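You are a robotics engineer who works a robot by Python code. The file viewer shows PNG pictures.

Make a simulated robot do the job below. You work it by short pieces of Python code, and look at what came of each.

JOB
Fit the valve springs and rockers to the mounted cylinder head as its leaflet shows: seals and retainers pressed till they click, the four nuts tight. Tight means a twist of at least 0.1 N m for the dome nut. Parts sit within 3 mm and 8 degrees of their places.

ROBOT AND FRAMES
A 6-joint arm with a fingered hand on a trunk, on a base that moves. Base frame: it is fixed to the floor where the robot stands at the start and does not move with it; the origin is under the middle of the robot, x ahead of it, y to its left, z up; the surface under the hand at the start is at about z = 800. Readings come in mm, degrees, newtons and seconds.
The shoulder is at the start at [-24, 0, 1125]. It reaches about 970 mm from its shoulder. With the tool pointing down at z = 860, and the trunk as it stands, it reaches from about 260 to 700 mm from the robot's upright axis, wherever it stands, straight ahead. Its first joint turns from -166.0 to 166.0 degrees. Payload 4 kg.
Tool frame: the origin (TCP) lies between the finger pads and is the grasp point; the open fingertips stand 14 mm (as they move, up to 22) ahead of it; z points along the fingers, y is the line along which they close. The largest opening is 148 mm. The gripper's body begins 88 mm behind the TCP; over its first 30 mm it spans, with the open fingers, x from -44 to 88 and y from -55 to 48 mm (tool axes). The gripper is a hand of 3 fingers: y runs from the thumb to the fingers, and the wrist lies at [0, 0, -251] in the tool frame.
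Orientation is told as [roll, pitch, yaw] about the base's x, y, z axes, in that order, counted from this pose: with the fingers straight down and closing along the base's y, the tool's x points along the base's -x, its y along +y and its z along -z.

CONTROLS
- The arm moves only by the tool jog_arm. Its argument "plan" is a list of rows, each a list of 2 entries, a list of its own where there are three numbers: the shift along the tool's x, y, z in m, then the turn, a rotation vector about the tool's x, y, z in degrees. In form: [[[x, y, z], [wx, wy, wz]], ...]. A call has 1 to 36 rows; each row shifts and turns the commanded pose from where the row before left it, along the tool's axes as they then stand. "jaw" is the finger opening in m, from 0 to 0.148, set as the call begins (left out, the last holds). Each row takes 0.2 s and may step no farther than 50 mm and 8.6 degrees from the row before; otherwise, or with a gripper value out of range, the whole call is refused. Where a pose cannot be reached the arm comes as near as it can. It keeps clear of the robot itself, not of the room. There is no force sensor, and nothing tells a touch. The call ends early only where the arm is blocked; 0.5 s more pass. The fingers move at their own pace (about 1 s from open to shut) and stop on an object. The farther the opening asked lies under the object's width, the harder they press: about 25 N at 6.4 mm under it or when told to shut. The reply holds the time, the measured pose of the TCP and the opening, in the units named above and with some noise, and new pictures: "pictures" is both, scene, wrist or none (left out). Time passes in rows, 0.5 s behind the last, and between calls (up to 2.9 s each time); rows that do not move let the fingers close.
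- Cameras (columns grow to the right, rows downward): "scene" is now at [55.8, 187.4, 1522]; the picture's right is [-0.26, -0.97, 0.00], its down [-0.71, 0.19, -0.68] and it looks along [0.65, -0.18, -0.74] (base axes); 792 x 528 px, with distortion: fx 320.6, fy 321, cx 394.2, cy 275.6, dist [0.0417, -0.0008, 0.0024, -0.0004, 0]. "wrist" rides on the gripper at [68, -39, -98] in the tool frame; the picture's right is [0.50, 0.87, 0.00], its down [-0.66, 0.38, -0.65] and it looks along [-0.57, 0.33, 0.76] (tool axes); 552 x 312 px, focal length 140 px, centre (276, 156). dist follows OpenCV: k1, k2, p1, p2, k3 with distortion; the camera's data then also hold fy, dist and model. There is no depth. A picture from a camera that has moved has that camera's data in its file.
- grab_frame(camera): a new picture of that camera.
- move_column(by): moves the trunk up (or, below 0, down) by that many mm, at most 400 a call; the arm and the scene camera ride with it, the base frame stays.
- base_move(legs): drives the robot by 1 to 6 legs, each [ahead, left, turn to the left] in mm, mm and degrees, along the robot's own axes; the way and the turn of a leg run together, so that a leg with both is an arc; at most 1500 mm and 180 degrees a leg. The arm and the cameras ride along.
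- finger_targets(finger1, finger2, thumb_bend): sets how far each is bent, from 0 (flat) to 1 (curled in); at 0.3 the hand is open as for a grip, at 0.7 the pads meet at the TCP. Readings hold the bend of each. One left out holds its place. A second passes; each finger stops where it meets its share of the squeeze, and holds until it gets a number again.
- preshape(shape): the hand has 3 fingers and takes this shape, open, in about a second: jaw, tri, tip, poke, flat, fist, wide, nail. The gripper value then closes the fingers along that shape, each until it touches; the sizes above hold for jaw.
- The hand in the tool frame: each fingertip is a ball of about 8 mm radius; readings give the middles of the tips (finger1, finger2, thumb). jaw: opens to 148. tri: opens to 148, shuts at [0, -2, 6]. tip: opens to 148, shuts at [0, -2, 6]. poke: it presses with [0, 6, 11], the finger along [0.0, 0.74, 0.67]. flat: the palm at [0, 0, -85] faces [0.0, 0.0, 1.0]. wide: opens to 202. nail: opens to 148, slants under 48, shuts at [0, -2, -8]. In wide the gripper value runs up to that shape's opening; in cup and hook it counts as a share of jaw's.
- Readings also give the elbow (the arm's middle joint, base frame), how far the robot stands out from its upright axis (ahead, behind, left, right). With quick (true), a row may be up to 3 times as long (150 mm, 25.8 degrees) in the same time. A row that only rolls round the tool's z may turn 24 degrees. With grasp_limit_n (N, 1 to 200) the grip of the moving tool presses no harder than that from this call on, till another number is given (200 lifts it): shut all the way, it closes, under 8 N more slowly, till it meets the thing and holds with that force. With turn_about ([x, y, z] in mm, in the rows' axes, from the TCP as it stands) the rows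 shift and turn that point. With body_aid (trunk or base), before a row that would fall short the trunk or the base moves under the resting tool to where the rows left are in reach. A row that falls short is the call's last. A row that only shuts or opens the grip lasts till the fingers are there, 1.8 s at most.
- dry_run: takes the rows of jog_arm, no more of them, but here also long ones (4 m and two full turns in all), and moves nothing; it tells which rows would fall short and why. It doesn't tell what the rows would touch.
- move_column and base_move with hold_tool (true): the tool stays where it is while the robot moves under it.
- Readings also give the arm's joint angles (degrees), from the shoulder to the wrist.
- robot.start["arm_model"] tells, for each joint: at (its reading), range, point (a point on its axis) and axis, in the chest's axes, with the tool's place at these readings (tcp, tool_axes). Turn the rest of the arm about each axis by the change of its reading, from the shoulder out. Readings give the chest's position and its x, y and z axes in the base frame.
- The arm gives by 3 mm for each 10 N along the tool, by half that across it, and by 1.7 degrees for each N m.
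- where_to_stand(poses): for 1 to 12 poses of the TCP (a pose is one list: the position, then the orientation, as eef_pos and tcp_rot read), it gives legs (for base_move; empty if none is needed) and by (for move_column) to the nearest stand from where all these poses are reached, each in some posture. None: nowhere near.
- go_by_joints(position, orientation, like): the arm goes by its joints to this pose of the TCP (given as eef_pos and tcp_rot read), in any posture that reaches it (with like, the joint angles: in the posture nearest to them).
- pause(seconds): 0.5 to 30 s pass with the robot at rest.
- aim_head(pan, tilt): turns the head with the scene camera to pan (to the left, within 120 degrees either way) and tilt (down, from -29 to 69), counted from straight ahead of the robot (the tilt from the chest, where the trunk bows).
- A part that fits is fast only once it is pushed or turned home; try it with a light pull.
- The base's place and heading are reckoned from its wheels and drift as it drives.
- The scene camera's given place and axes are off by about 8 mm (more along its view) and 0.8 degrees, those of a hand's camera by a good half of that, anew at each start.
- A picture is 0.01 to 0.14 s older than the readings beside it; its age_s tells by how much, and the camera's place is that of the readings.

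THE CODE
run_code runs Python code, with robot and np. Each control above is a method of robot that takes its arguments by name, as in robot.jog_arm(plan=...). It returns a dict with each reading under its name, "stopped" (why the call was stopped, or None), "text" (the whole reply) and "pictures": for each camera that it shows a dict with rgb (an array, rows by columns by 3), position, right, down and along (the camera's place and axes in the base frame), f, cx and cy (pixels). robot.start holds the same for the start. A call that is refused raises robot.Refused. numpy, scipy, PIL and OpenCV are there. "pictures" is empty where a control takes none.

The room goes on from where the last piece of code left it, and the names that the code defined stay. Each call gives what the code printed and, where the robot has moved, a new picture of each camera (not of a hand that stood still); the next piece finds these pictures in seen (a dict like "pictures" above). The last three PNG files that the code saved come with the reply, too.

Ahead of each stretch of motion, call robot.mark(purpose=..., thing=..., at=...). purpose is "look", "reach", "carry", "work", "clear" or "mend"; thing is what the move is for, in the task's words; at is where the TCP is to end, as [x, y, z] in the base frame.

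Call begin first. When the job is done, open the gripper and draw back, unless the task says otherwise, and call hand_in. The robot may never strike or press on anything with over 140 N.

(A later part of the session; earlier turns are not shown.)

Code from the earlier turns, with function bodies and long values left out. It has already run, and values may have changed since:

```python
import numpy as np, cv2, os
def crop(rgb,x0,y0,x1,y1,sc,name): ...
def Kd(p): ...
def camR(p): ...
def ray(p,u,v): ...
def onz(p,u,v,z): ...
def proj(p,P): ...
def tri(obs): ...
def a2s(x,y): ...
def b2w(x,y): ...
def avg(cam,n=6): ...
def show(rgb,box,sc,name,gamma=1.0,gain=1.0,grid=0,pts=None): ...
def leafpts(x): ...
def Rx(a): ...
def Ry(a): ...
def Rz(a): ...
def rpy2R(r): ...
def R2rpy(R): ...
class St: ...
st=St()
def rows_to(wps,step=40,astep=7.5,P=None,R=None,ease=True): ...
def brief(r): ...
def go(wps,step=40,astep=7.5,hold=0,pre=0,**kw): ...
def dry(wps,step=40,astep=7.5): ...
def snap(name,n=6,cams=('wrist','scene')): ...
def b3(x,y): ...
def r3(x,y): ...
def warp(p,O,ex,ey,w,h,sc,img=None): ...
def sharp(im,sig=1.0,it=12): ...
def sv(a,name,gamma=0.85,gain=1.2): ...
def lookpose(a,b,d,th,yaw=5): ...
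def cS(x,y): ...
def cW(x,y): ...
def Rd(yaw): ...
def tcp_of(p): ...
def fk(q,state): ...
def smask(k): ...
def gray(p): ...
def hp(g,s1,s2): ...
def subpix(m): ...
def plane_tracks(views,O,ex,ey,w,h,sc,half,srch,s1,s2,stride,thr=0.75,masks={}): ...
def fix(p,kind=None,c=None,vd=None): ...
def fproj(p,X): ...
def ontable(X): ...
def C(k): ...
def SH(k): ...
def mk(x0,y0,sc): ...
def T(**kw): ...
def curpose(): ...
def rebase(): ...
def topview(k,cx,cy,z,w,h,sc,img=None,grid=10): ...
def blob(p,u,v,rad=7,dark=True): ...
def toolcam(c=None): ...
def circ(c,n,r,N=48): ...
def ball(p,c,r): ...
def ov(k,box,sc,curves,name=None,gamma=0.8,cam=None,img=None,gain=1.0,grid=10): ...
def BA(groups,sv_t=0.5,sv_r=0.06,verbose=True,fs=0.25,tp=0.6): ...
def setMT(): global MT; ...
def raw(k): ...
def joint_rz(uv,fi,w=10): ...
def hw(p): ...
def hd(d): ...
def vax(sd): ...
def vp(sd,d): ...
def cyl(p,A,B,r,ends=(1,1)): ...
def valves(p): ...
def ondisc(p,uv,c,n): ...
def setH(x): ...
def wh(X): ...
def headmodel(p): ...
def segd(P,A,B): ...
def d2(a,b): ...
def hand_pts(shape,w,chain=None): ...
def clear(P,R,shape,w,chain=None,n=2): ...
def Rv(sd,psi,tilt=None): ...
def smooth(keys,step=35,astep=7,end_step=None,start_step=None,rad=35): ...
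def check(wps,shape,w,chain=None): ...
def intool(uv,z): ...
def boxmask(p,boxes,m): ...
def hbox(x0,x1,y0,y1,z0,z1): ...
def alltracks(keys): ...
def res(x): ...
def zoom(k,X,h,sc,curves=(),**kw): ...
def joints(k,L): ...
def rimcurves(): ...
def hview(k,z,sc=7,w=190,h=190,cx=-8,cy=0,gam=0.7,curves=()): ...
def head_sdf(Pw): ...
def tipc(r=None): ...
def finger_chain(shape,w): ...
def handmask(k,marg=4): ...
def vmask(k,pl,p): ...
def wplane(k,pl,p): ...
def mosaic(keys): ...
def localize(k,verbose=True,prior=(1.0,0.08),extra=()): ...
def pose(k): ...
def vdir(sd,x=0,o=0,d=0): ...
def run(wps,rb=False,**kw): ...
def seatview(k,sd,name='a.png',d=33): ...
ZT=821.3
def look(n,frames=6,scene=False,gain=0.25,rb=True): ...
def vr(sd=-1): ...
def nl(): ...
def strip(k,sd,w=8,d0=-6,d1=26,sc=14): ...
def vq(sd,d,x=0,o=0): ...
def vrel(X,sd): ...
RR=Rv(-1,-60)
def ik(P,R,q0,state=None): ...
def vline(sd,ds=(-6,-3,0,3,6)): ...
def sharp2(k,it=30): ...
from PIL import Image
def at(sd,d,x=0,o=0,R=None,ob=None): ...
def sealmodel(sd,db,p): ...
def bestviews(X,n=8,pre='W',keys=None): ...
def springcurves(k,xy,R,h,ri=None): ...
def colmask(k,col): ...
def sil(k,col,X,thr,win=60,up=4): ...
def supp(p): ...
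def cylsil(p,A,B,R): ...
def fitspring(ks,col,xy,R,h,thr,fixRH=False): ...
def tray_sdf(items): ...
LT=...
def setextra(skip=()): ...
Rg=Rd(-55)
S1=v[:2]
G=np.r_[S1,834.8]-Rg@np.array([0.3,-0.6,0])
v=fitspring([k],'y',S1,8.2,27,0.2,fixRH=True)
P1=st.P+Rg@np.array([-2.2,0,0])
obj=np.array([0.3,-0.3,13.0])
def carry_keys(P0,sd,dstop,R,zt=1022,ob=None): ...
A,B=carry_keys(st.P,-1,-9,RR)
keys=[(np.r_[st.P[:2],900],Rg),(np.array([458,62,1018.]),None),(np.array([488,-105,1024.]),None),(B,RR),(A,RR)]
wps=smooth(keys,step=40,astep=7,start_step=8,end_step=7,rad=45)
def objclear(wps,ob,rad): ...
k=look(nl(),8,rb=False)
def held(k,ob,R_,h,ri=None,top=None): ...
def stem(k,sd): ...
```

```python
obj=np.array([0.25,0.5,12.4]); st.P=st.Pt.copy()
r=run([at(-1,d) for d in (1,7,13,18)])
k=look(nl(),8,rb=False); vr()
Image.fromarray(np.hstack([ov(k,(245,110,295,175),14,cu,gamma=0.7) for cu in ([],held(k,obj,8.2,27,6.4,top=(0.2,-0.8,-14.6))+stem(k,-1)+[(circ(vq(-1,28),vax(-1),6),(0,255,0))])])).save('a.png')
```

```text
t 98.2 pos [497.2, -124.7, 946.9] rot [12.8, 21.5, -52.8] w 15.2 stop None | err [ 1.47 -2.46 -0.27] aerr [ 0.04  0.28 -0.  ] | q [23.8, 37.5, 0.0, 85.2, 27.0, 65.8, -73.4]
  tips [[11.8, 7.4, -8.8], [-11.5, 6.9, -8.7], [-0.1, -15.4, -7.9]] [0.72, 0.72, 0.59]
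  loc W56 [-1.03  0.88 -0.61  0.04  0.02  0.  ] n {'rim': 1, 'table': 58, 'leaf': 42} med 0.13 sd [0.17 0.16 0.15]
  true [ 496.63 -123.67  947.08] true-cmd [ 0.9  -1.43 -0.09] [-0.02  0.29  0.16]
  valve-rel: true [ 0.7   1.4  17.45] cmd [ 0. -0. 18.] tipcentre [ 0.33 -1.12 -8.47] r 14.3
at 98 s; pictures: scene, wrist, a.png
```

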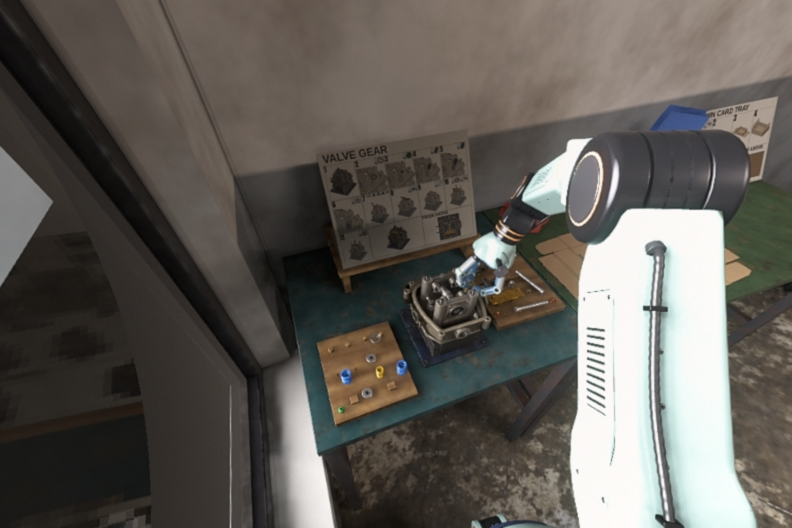

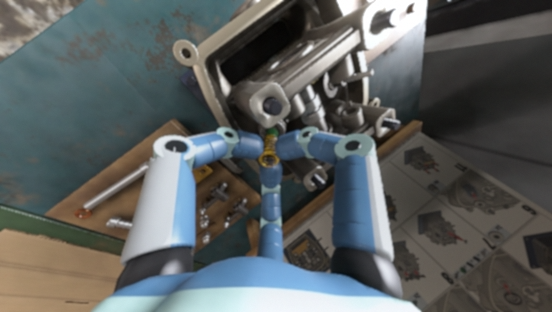

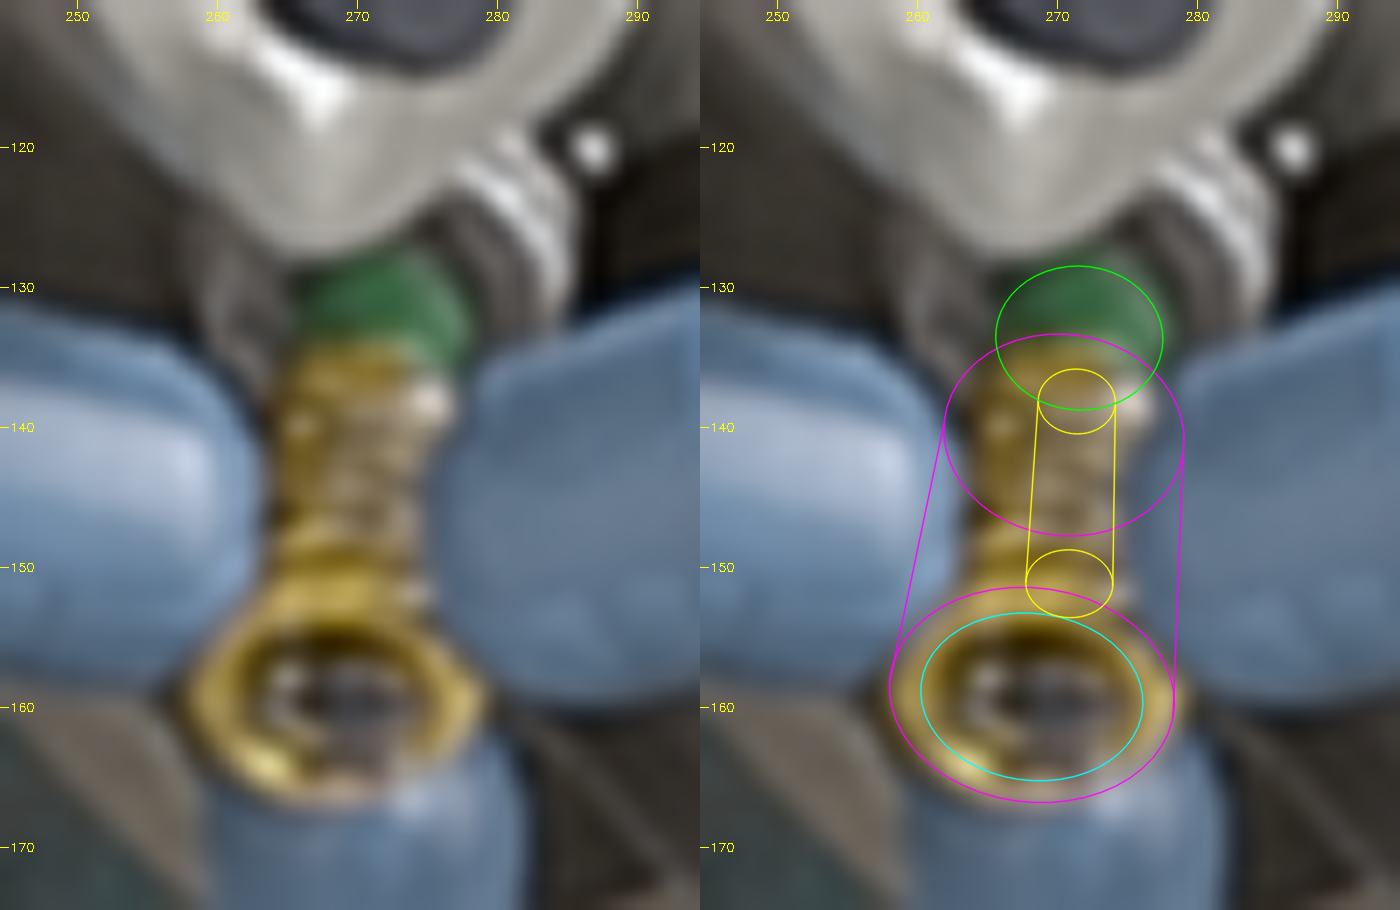

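```python
obj=np.array([0.2,0.2,12.4])
r=run([at(-1,d,-0.55,-1.6) for d in (20,22,24,26,28)])
k=look(nl(),8,rb=False); vr()
Image.fromarray(np.hstack([ov(k,(245,110,295,175),14,cu,gamma=0.7) for cu in ([],held(k,obj,8.2,27,6.4,top=(0.2,-0.8,-14.6))+stem(k,-1)+[(circ(vq(-1,28),vax(-1),6),(0,255,0))])])).save('a.png')
```

```text
t 99.5 pos [495.9, -118.8, 940.3] rot [12.8, 21.4, -52.7] w 15.3 stop None | err [ 0.97 -2.34  1.45] aerr [-0.04  0.21  0.1 ] | q [23.3, 37.7, 0.0, 86.2, 27.4, 64.6, -73.6]
  tips [[12.7, 6.2, -9.0], [-11.5, 6.9, -8.7], [0.6, -14.7, -9.4]] [0.72, 0.72, 0.59]
  loc W57 [-0.18  0.8   0.67  0.01 -0.02  0.06] n {'rim': 1, 'table': 53, 'leaf': 41} med 0.16 sd [0.17 0.17 0.16]
  true [ 495.53 -118.56  940.25] true-cmd [ 0.59 -2.09  1.41] [-0.02  0.21  0.16]
  valve-rel: true [-0.19 -0.25 25.83] cmd [-0.55 -1.6  28.  ] tipcentre [ 0.39 -0.63 -9.03] r 14.1
at 100 s; pictures: scene, wrist, a.png
```

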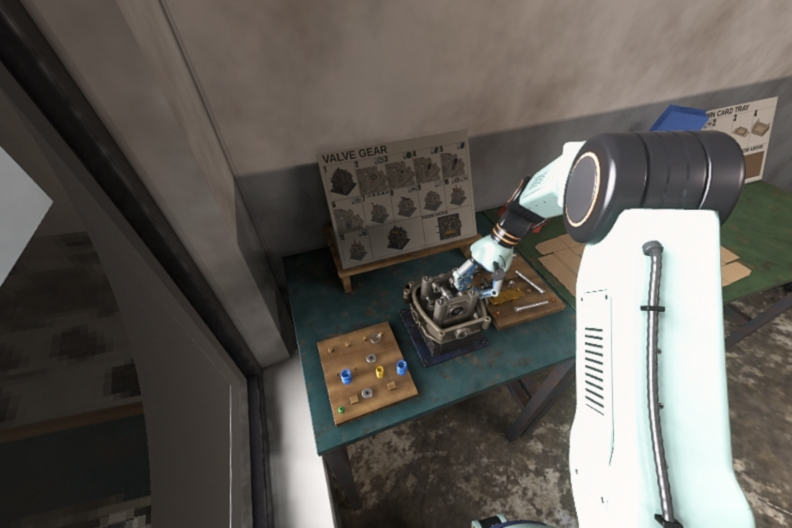

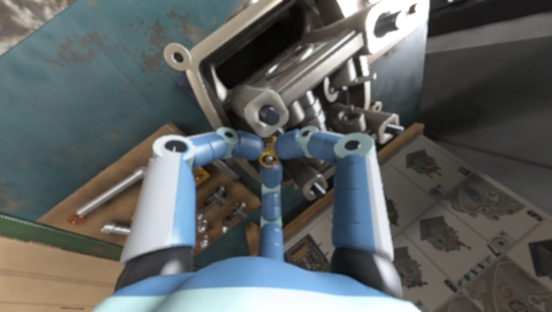

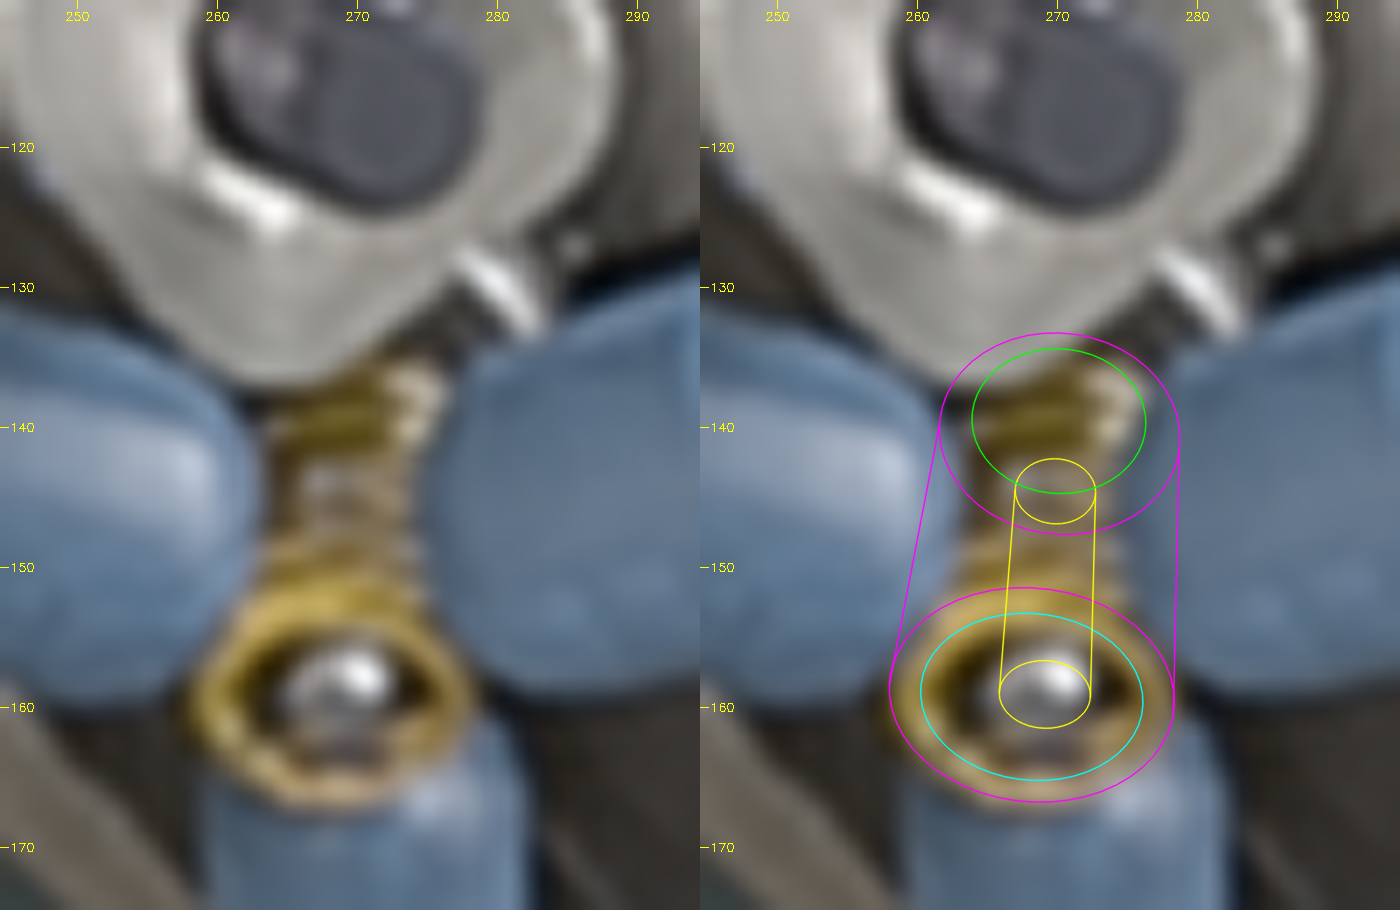

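```python
def wobble(sd,d0,d1,cx,co,r0,r1,n,a0,per=10,R=None,ob=None,sgn=1):
    return [at(sd,d0+(d1-d0)*i/n,cx+(r0+(r1-r0)*i/n)*np.cos(a0+sgn*i*2*np.pi/per),co+(r0+(r1-r0)*i/n)*np.sin(a0+sgn*i*2*np.pi/per),R,ob) for i in range(1,n+1)]
robot.mark(purpose='work',thing='inner valve spring',at=list(map(float,at(-1,33)[0])))
wps=wobble(-1,28,29,-0.2,-0.4,1.7,2.4,12,-1.8)+[at(-1,30,-0.4,-1.0),at(-1,31.5,-0.4,-1.0)]
r=run(wps)
k=look(nl(),8,rb=False); vr()
Image.fromarray(np.hstack([ov(k,(245,120,295,185),14,cu,gamma=0.7) for cu in ([],held(k,obj,8.2,27,6.4,top=(0.2,-0.8,-14.6))+stem(k,-1)+[(circ(vq(-1,28),vax(-1),6),(0,255,0))])])).save('a.png')
```

```text
t 102.6 pos [498.2, -120.5, 936.4] rot [12.8, 21.4, -52.7] w 14.6 stop None | err [ 3.2  -4.97  0.98] aerr [-0.04  0.21  0.1 ] | q [23.3, 38.2, 0.0, 85.9, 27.4, 64.5, -73.8]
  tips [[12.5, 7.0, -9.3], [-11.5, 6.9, -8.7], [0.6, -14.7, -9.4]] [0.72, 0.72, 0.59]
  loc W58 [ 0.51  0.07 -0.46  0.01 -0.03  0.  ] n {'rim': 1, 'table': 44, 'leaf': 40} med 0.14 sd [0.16 0.16 0.16]
  true [ 496.63 -119.21  937.23] true-cmd [ 1.63 -3.68  1.81] [-0.03  0.2   0.15]
  valve-rel: true [ 0.86  1.7  28.26] cmd [-0.4 -1.  31.5] tipcentre [ 0.53 -0.55 -9.13] r 14.2
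at 103 s; pictures: scene, wrist, a.png
```

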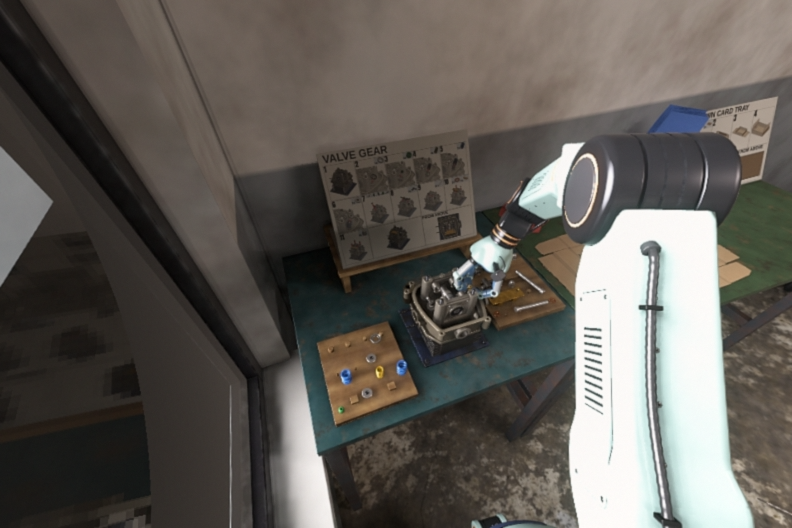

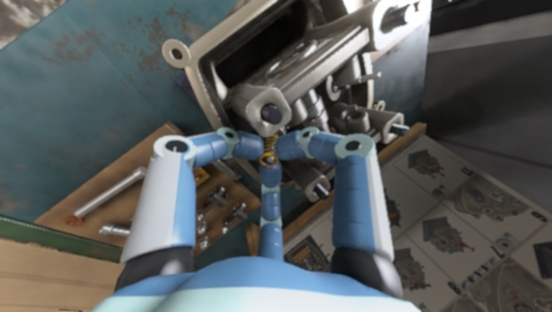

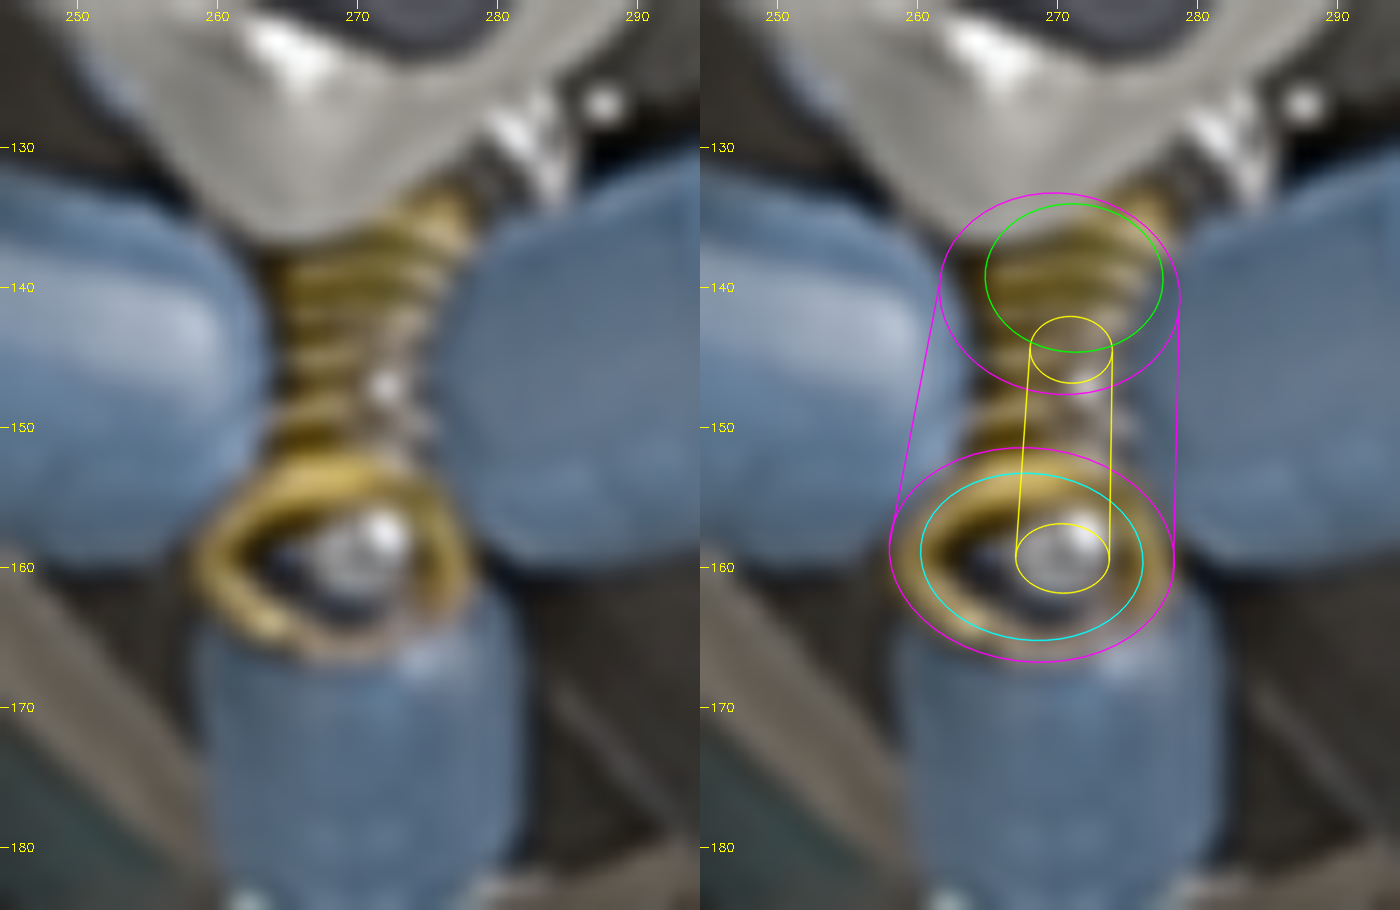

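```python
k=look(nl(),16,rb=False); vr()
def spr_axis(k,sd,A,B,R_=8.2,ri=6.3,col=(255,0,255)):
    A=vq(sd,A[2],A[0],A[1]); B=vq(sd,B[2],B[0],B[1]); n=(B-A)/np.linalg.norm(B-A)
    return [(c,col) for c in cyl(C(k),A,B,R_)]+[(circ(B,n,ri),(0,255,255))]
print(vrel(st.Pt+st.Rt@np.array([0.2,-0.8,-14.6]),-1))
Image.fromarray(np.hstack([ov(k,(253,125,287,172),18,cu,gamma=0.6) for cu in ([],spr_axis(k,-1,(0,0,29),(0.8,2.6,2.1)),spr_axis(k,-1,(0,-1.5,28.5),(0.8,2.6,1.8)))])).save('a.png')
Image.fromarray(np.hstack([ov(q,(253,125,287,172),14,[],gamma=0.6) for q in ('W55','W56','W57',k)])).save('b.png')
```

```text
loc W59 [ 0.51  0.08 -0.46  0.01 -0.03 -0.  ] n {'rim': 1, 'table': 44, 'leaf': 40} med 0.14 sd [0.16 0.16 0.16]
  true [ 496.63 -119.21  937.23] true-cmd [ 1.63 -3.68  1.81] [-0.03  0.2   0.15]
  valve-rel: true [ 0.86  1.7  28.26] cmd [-0.4 -1.  31.5] tipcentre [ 0.53 -0.55 -9.13] r 14.2
[0.11 2.19 1.26]
at 103 s; pictures: a.png, b.png
```

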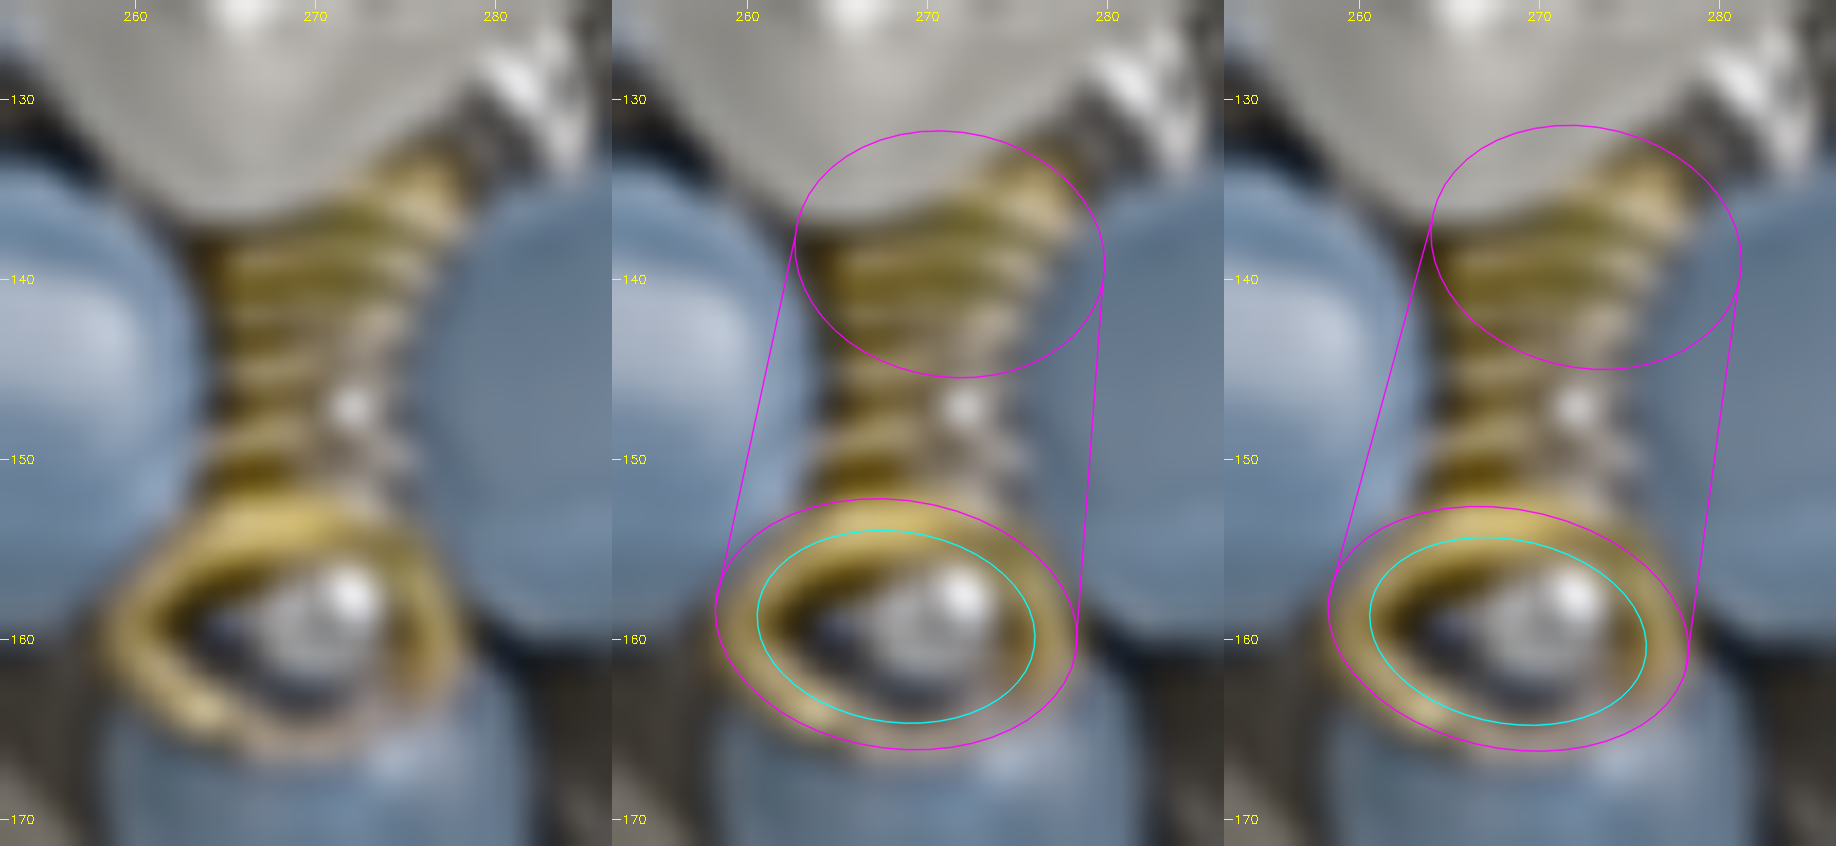

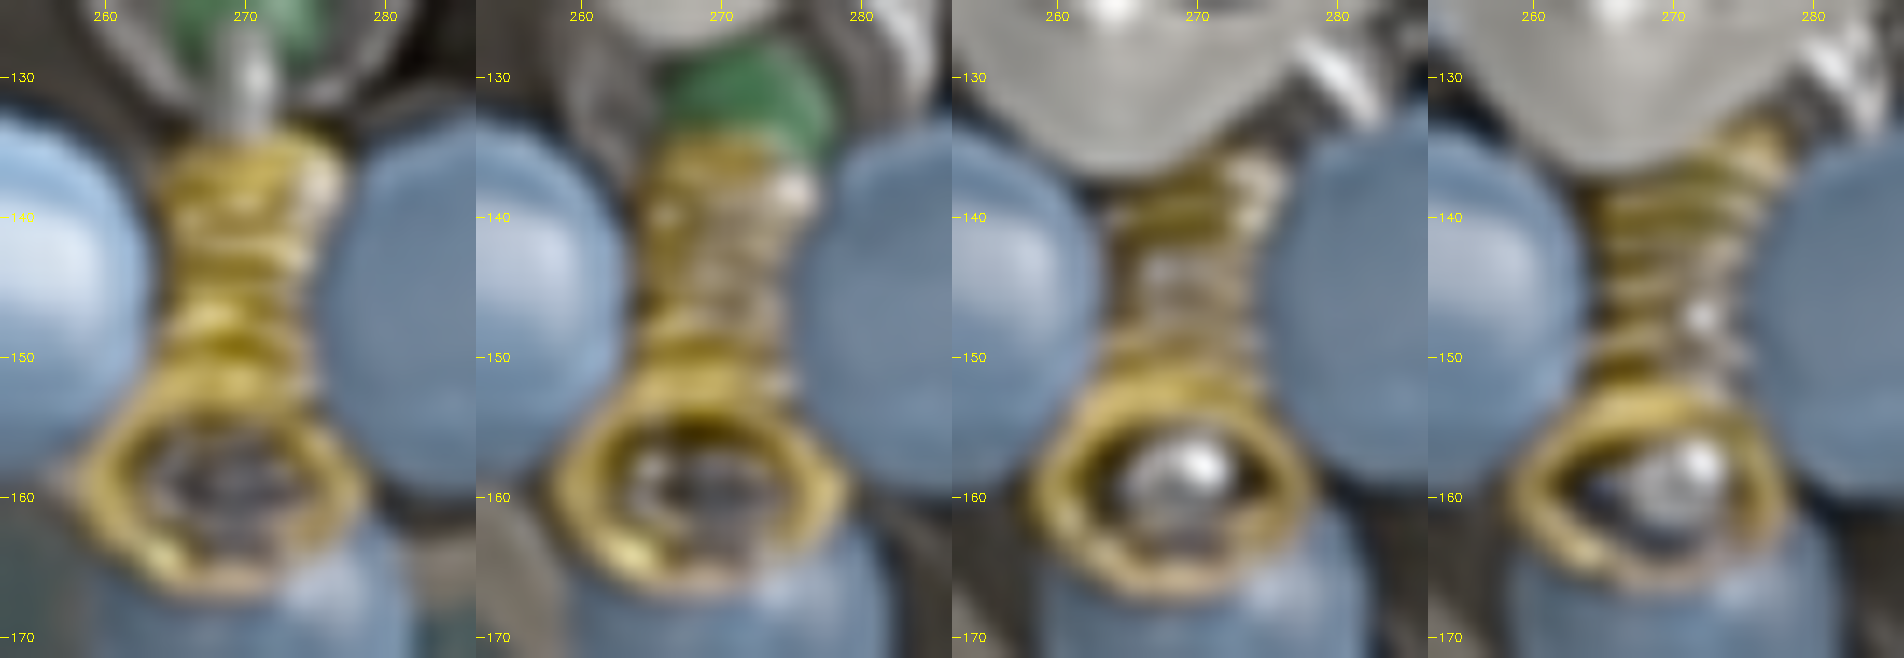

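```python
r=run([at(-1,30,-0.8,-2.2),at(-1,29.5,-1.3,-3.3),at(-1,30,-1.3,-3.6),at(-1,31.5,-1.1,-3.3),at(-1,33,-0.9,-2.8),at(-1,34,-0.9,-2.6)])
k=look(nl(),8,rb=False); vr()
Image.fromarray(np.hstack([ov(k,(245,120,295,185),14,cu,gamma=0.7) for cu in ([],spr_axis(k,-1,(0,0,33),(0,0,6))+stem(k,-1))])).save('a.png')
```

```text
t 104.3 pos [496.4, -117.8, 934.6] rot [12.8, 21.4, -52.7] w 14.4 stop None | err [ 2.11 -4.72  0.78] aerr [-0.04  0.21  0.1 ] | q [23.1, 38.0, 0.0, 86.6, 27.6, 63.9, -73.9]
  tips [[12.3, 6.7, -7.7], [-11.5, 6.9, -8.7], [0.6, -14.7, -9.4]] [0.72, 0.72, 0.59]
  loc W60 [ 0.63  0.24 -0.06 -0.04 -0.06 -0.03] n {'rim': 1, 'table': 42, 'leaf': 40} med 0.14 sd [0.17 0.17 0.16]
  true [ 495.17 -116.51  935.08] true-cmd [ 0.88 -3.43  1.27] [-0.03  0.24  0.17]
  valve-rel: true [-0.37  0.04 31.39] cmd [-0.9 -2.6 34. ] tipcentre [ 0.34 -0.66 -8.6 ] r 14.0
at 104 s; pictures: scene, wrist, a.png
```

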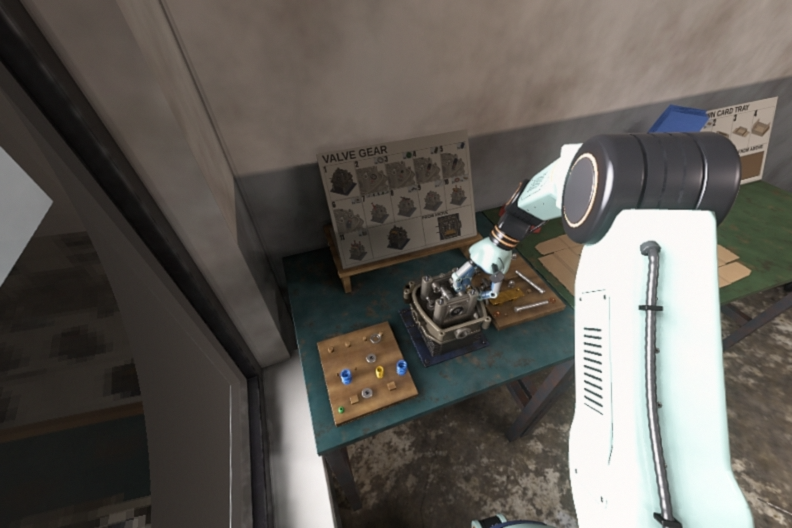

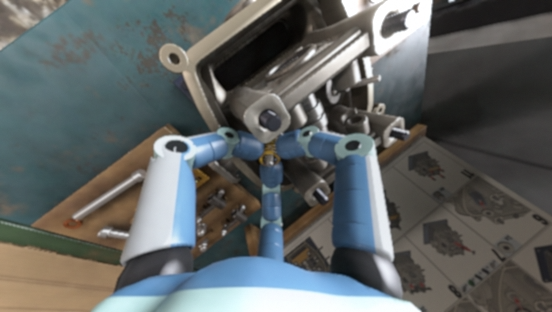

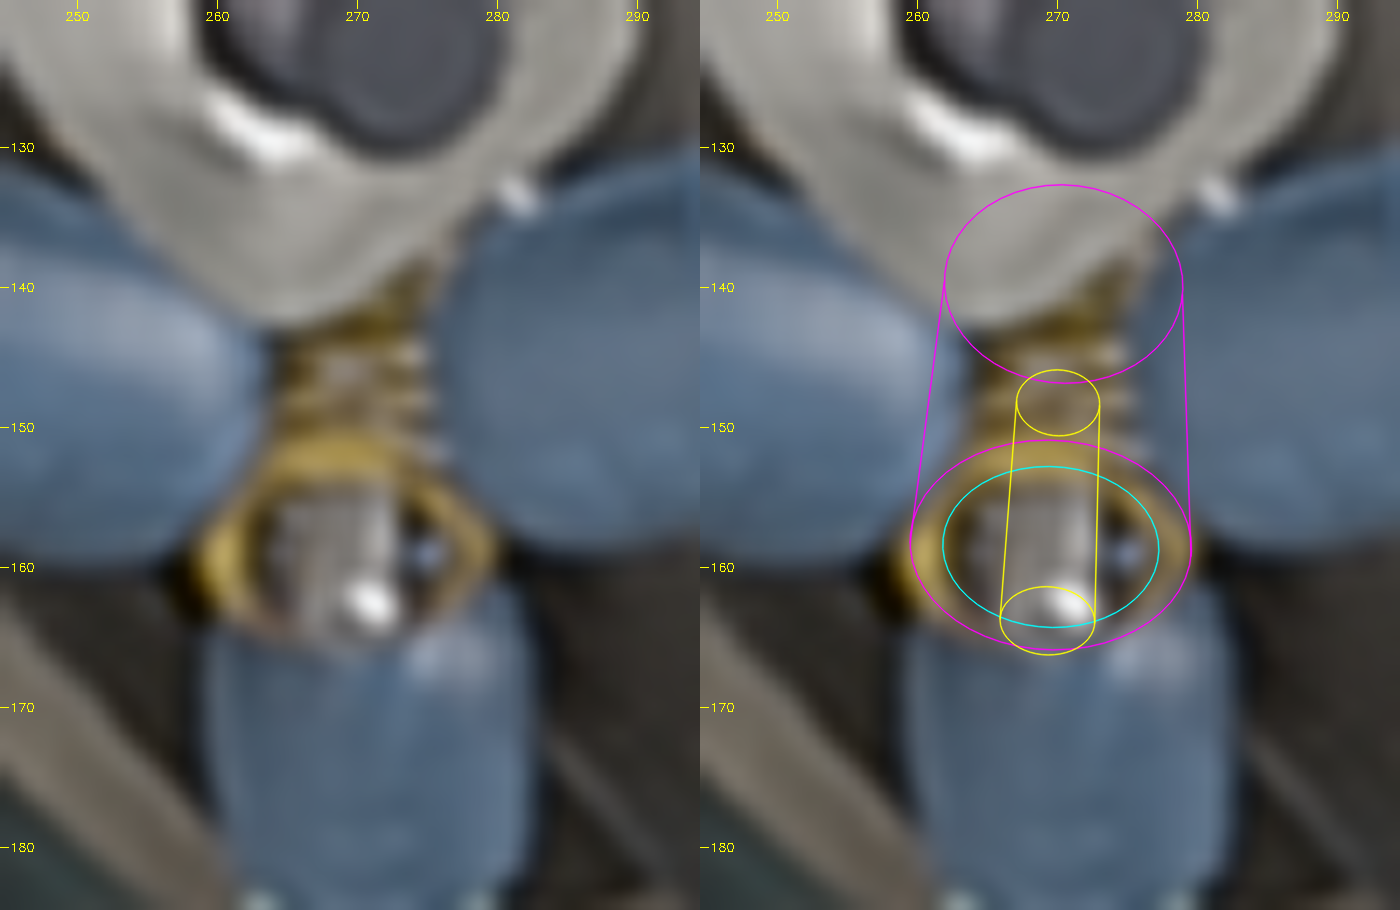

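```python
r=run([at(-1,35.5,-0.8,-2.6),at(-1,37,-0.8,-2.6)])
k=look(nl(),8,rb=False); vr()
Image.fromarray(np.hstack([ov(k,(245,120,295,185),14,cu,gamma=0.7) for cu in ([],spr_axis(k,-1,(0,0,33),(0,0,6))+stem(k,-1))])).save('a.png')
```

```text
t 105.1 pos [496.7, -116.9, 932.9] rot [12.8, 21.4, -52.7] w 14.8 stop None | err [ 2.41 -5.08  1.8 ] aerr [-0.04  0.21  0.1 ] | q [22.9, 38.1, 0.0, 86.8, 27.7, 63.5, -73.9]
  tips [[13.0, 5.9, -7.8], [-11.5, 6.9, -8.7], [0.6, -14.7, -9.4]] [0.72, 0.72, 0.59]
  loc W61 [ 0.13  0.63 -0.44 -0.   -0.09 -0.02] n {'rim': 1, 'table': 40, 'leaf': 38} med 0.15 sd [0.18 0.2  0.17]
  true [ 494.91 -114.92  933.12] true-cmd [ 0.63 -3.1   2.02] [-0.02  0.22  0.16]
  valve-rel: true [-0.49 -0.59 33.85] cmd [-0.8 -2.6 37. ] tipcentre [ 0.46 -0.59 -8.63] r 14.1
at 105 s; pictures: scene, wrist, a.png
```

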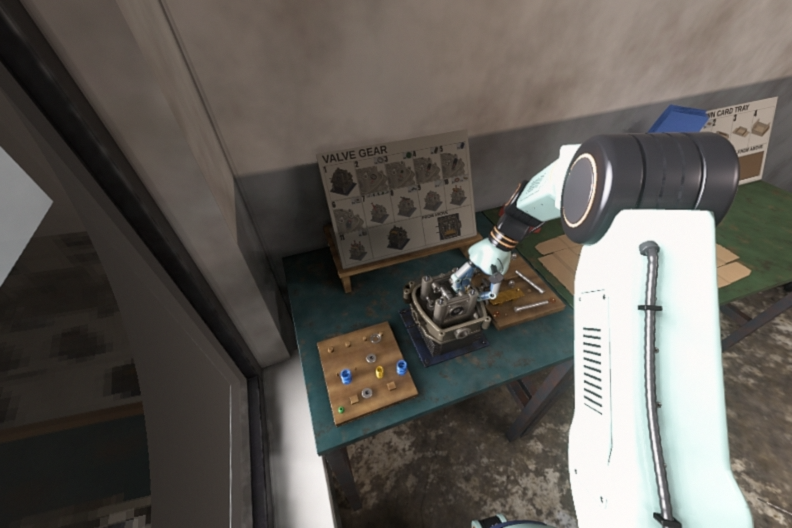

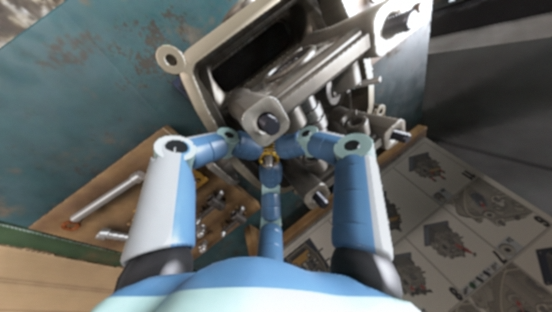

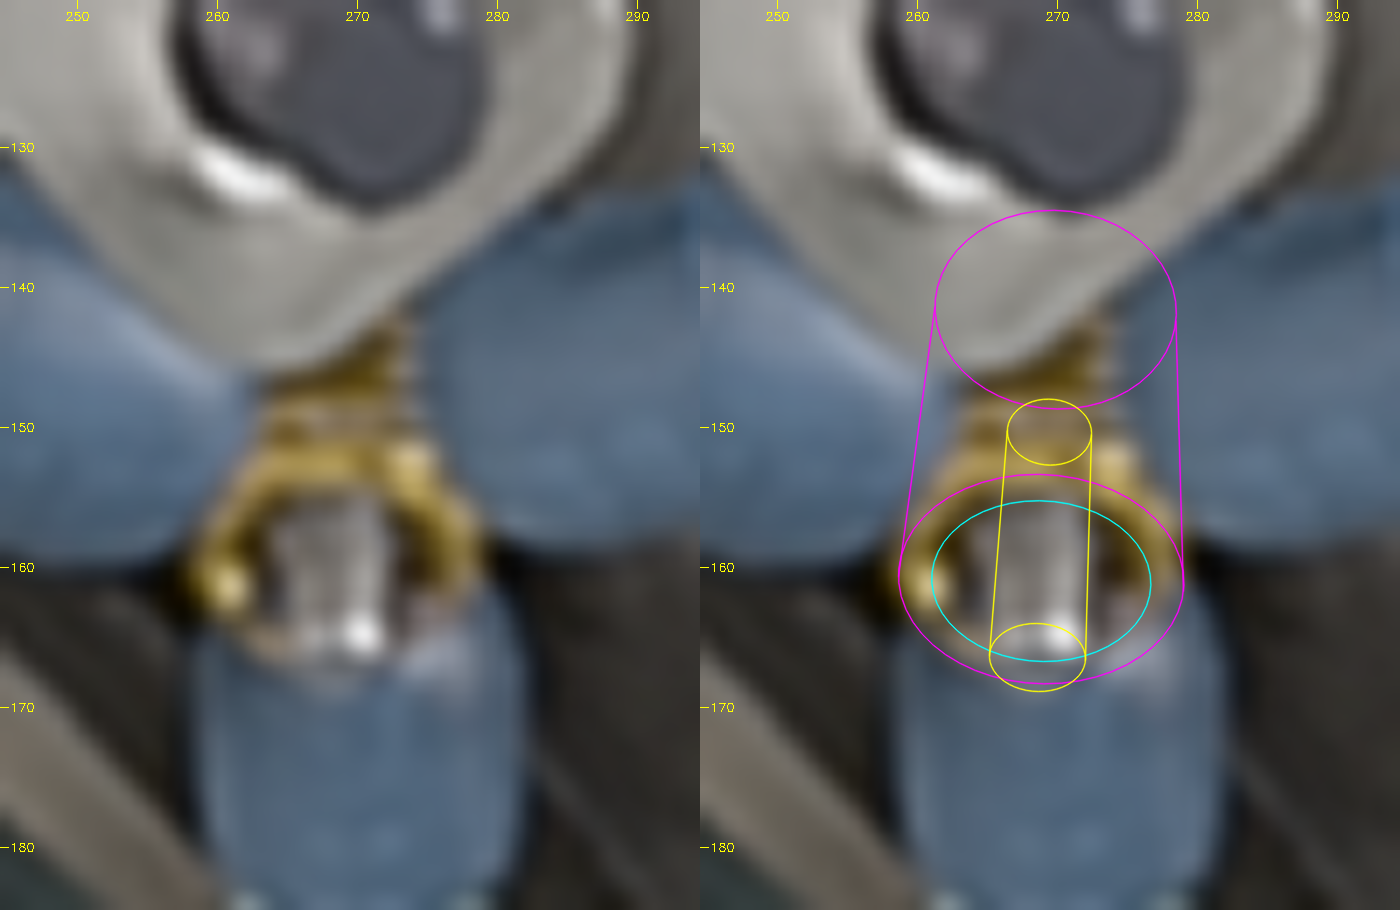

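```python
r=run([at(-1,38.5,-0.5,-2.2),at(-1,40,-0.4,-2.0)])
k=look(nl(),8,rb=False); vr()
Image.fromarray(np.hstack([ov(k,(245,120,295,185),14,cu,gamma=0.7) for cu in ([],spr_axis(k,-1,(0,0,35.5),(0,0,8.5))+stem(k,-1))])).save('a.png')
```

```text
t 105.7 pos [496.9, -115.6, 932.0] rot [12.9, 21.4, -52.7] w 15.2 stop None | err [ 2.27 -4.53  3.88] aerr [0.01 0.14 0.06] | q [22.9, 38.3, 0.0, 86.9, 27.8, 63.3, -73.9]
  tips [[12.3, 5.9, -8.4], [-10.9, 7.5, -10.0], [0.6, -14.7, -9.4]] [0.72, 0.73, 0.59]
  loc W62 [ 0.77 -0.25  0.18  0.02  0.08  0.05] n {'rim': 1, 'table': 39, 'leaf': 38} med 0.15 sd [0.19 0.2  0.18]
  true [ 494.92 -114.74  931.55] true-cmd [ 0.29 -3.67  3.42] [-0.05  0.13  0.18]
  valve-rel: true [-0.46 -0.09 35.35] cmd [-0.4 -2.  40. ] tipcentre [ 0.18 -0.84 -9.27] r 13.9
at 106 s; pictures: scene, wrist, a.png
```

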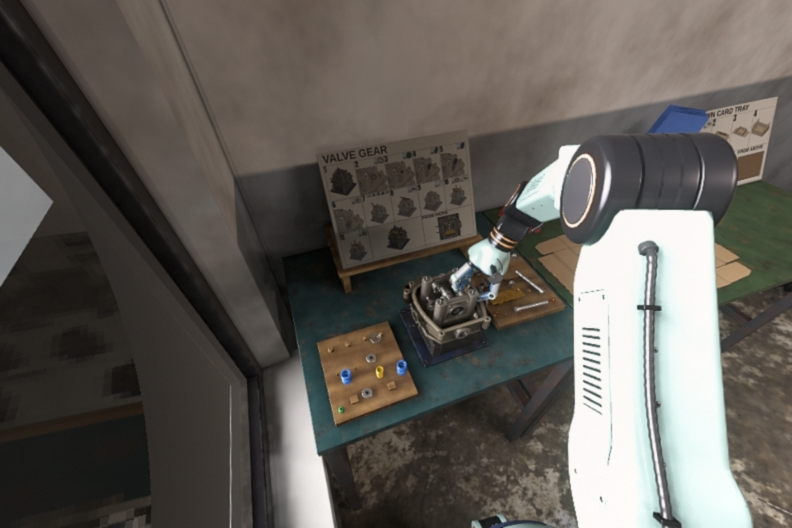

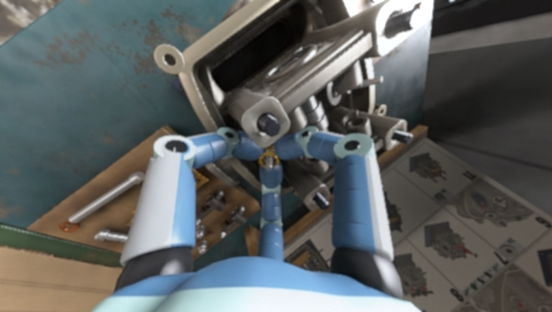

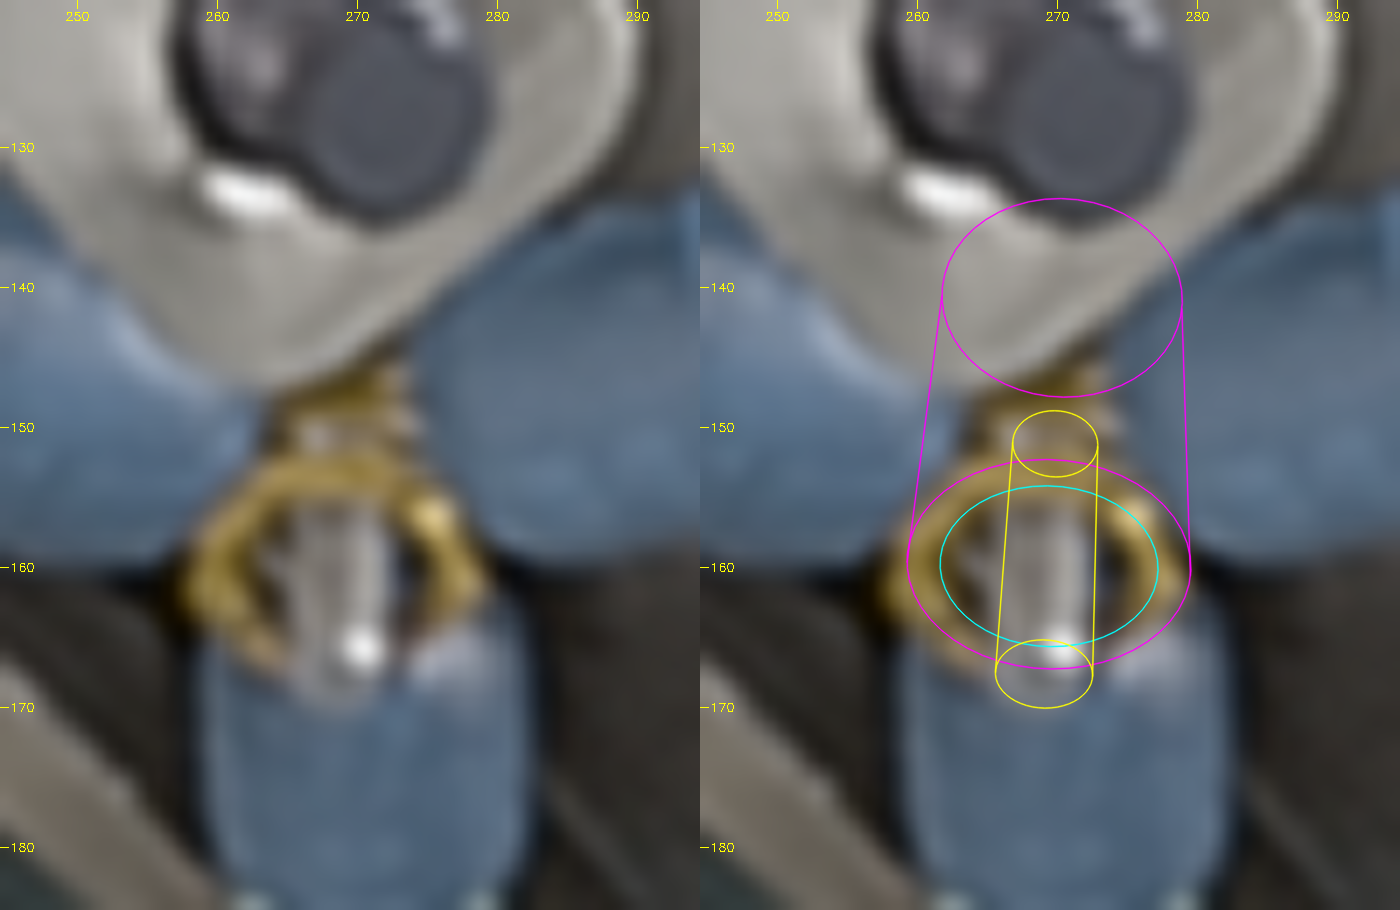

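```python
st.off=np.zeros(3); OFFLOG=[]
def useoff(v):
    v=np.array(v,float); st.P=st.P+v-st.off; st.off=v
def lk(frames=8,rb=False,tag='',scene=False):
    k=look(nl(),frames,scene=scene,rb=False); m=st.Pt-(st.P-st.off); print('  raw offset',m,tag); OFFLOG.append((k,tag,st.Pt.copy(),m.copy()))
    if rb: useoff(m)
    return k
O0=np.zeros(3)
robot.mark(purpose='clear',thing='inner valve spring',at=list(map(float,vq(-1,-18))))
wps=[at(-1,38.5,-0.4,-1.8),at(-1,36,-0.3,-1.2)]+[at(-1,d,0,-0.5,ob=O0) for d in (17,8,-4,-18)]
r=run(wps,jaw=0.023,grasp_limit_n=200)
k=lk(tag='R retreat')
Image.fromarray(np.hstack([ov(k,(245,105,295,160),14,cu,gamma=0.7) for cu in ([],spr_axis(k,-1,(0,0,35.3),(0,0,8.3))+stem(k,-1))])).save('a.png')
```

```text
t 107.3 pos [497.3, -134.5, 970.1] rot [12.8, 21.4, -52.7] w 22.5 stop None | err [ 0.5  -3.29  1.1 ] aerr [-0.04  0.21  0.1 ] | q [24.9, 36.2, 0.0, 83.7, 26.3, 68.8, -73.0]
  tips [[16.9, 8.6, -7.8], [-16.3, 8.6, -9.2], [-0.2, -19.7, -8.4]] [0.7, 0.7, 0.57]
  loc W63 [ 0.36  0.84 -1.31 -0.03  0.06 -0.11] n {'rim': 1, 'table': 75, 'leaf': 43} med 0.19 sd [0.18 0.17 0.16]
  true [ 496.03 -133.87  968.92] true-cmd [-0.78 -2.67 -0.08] [-0.04  0.17  0.14]
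  raw offset [-0.78 -2.67 -0.08] R retreat
at 107 s; pictures: scene, wrist, a.png
```

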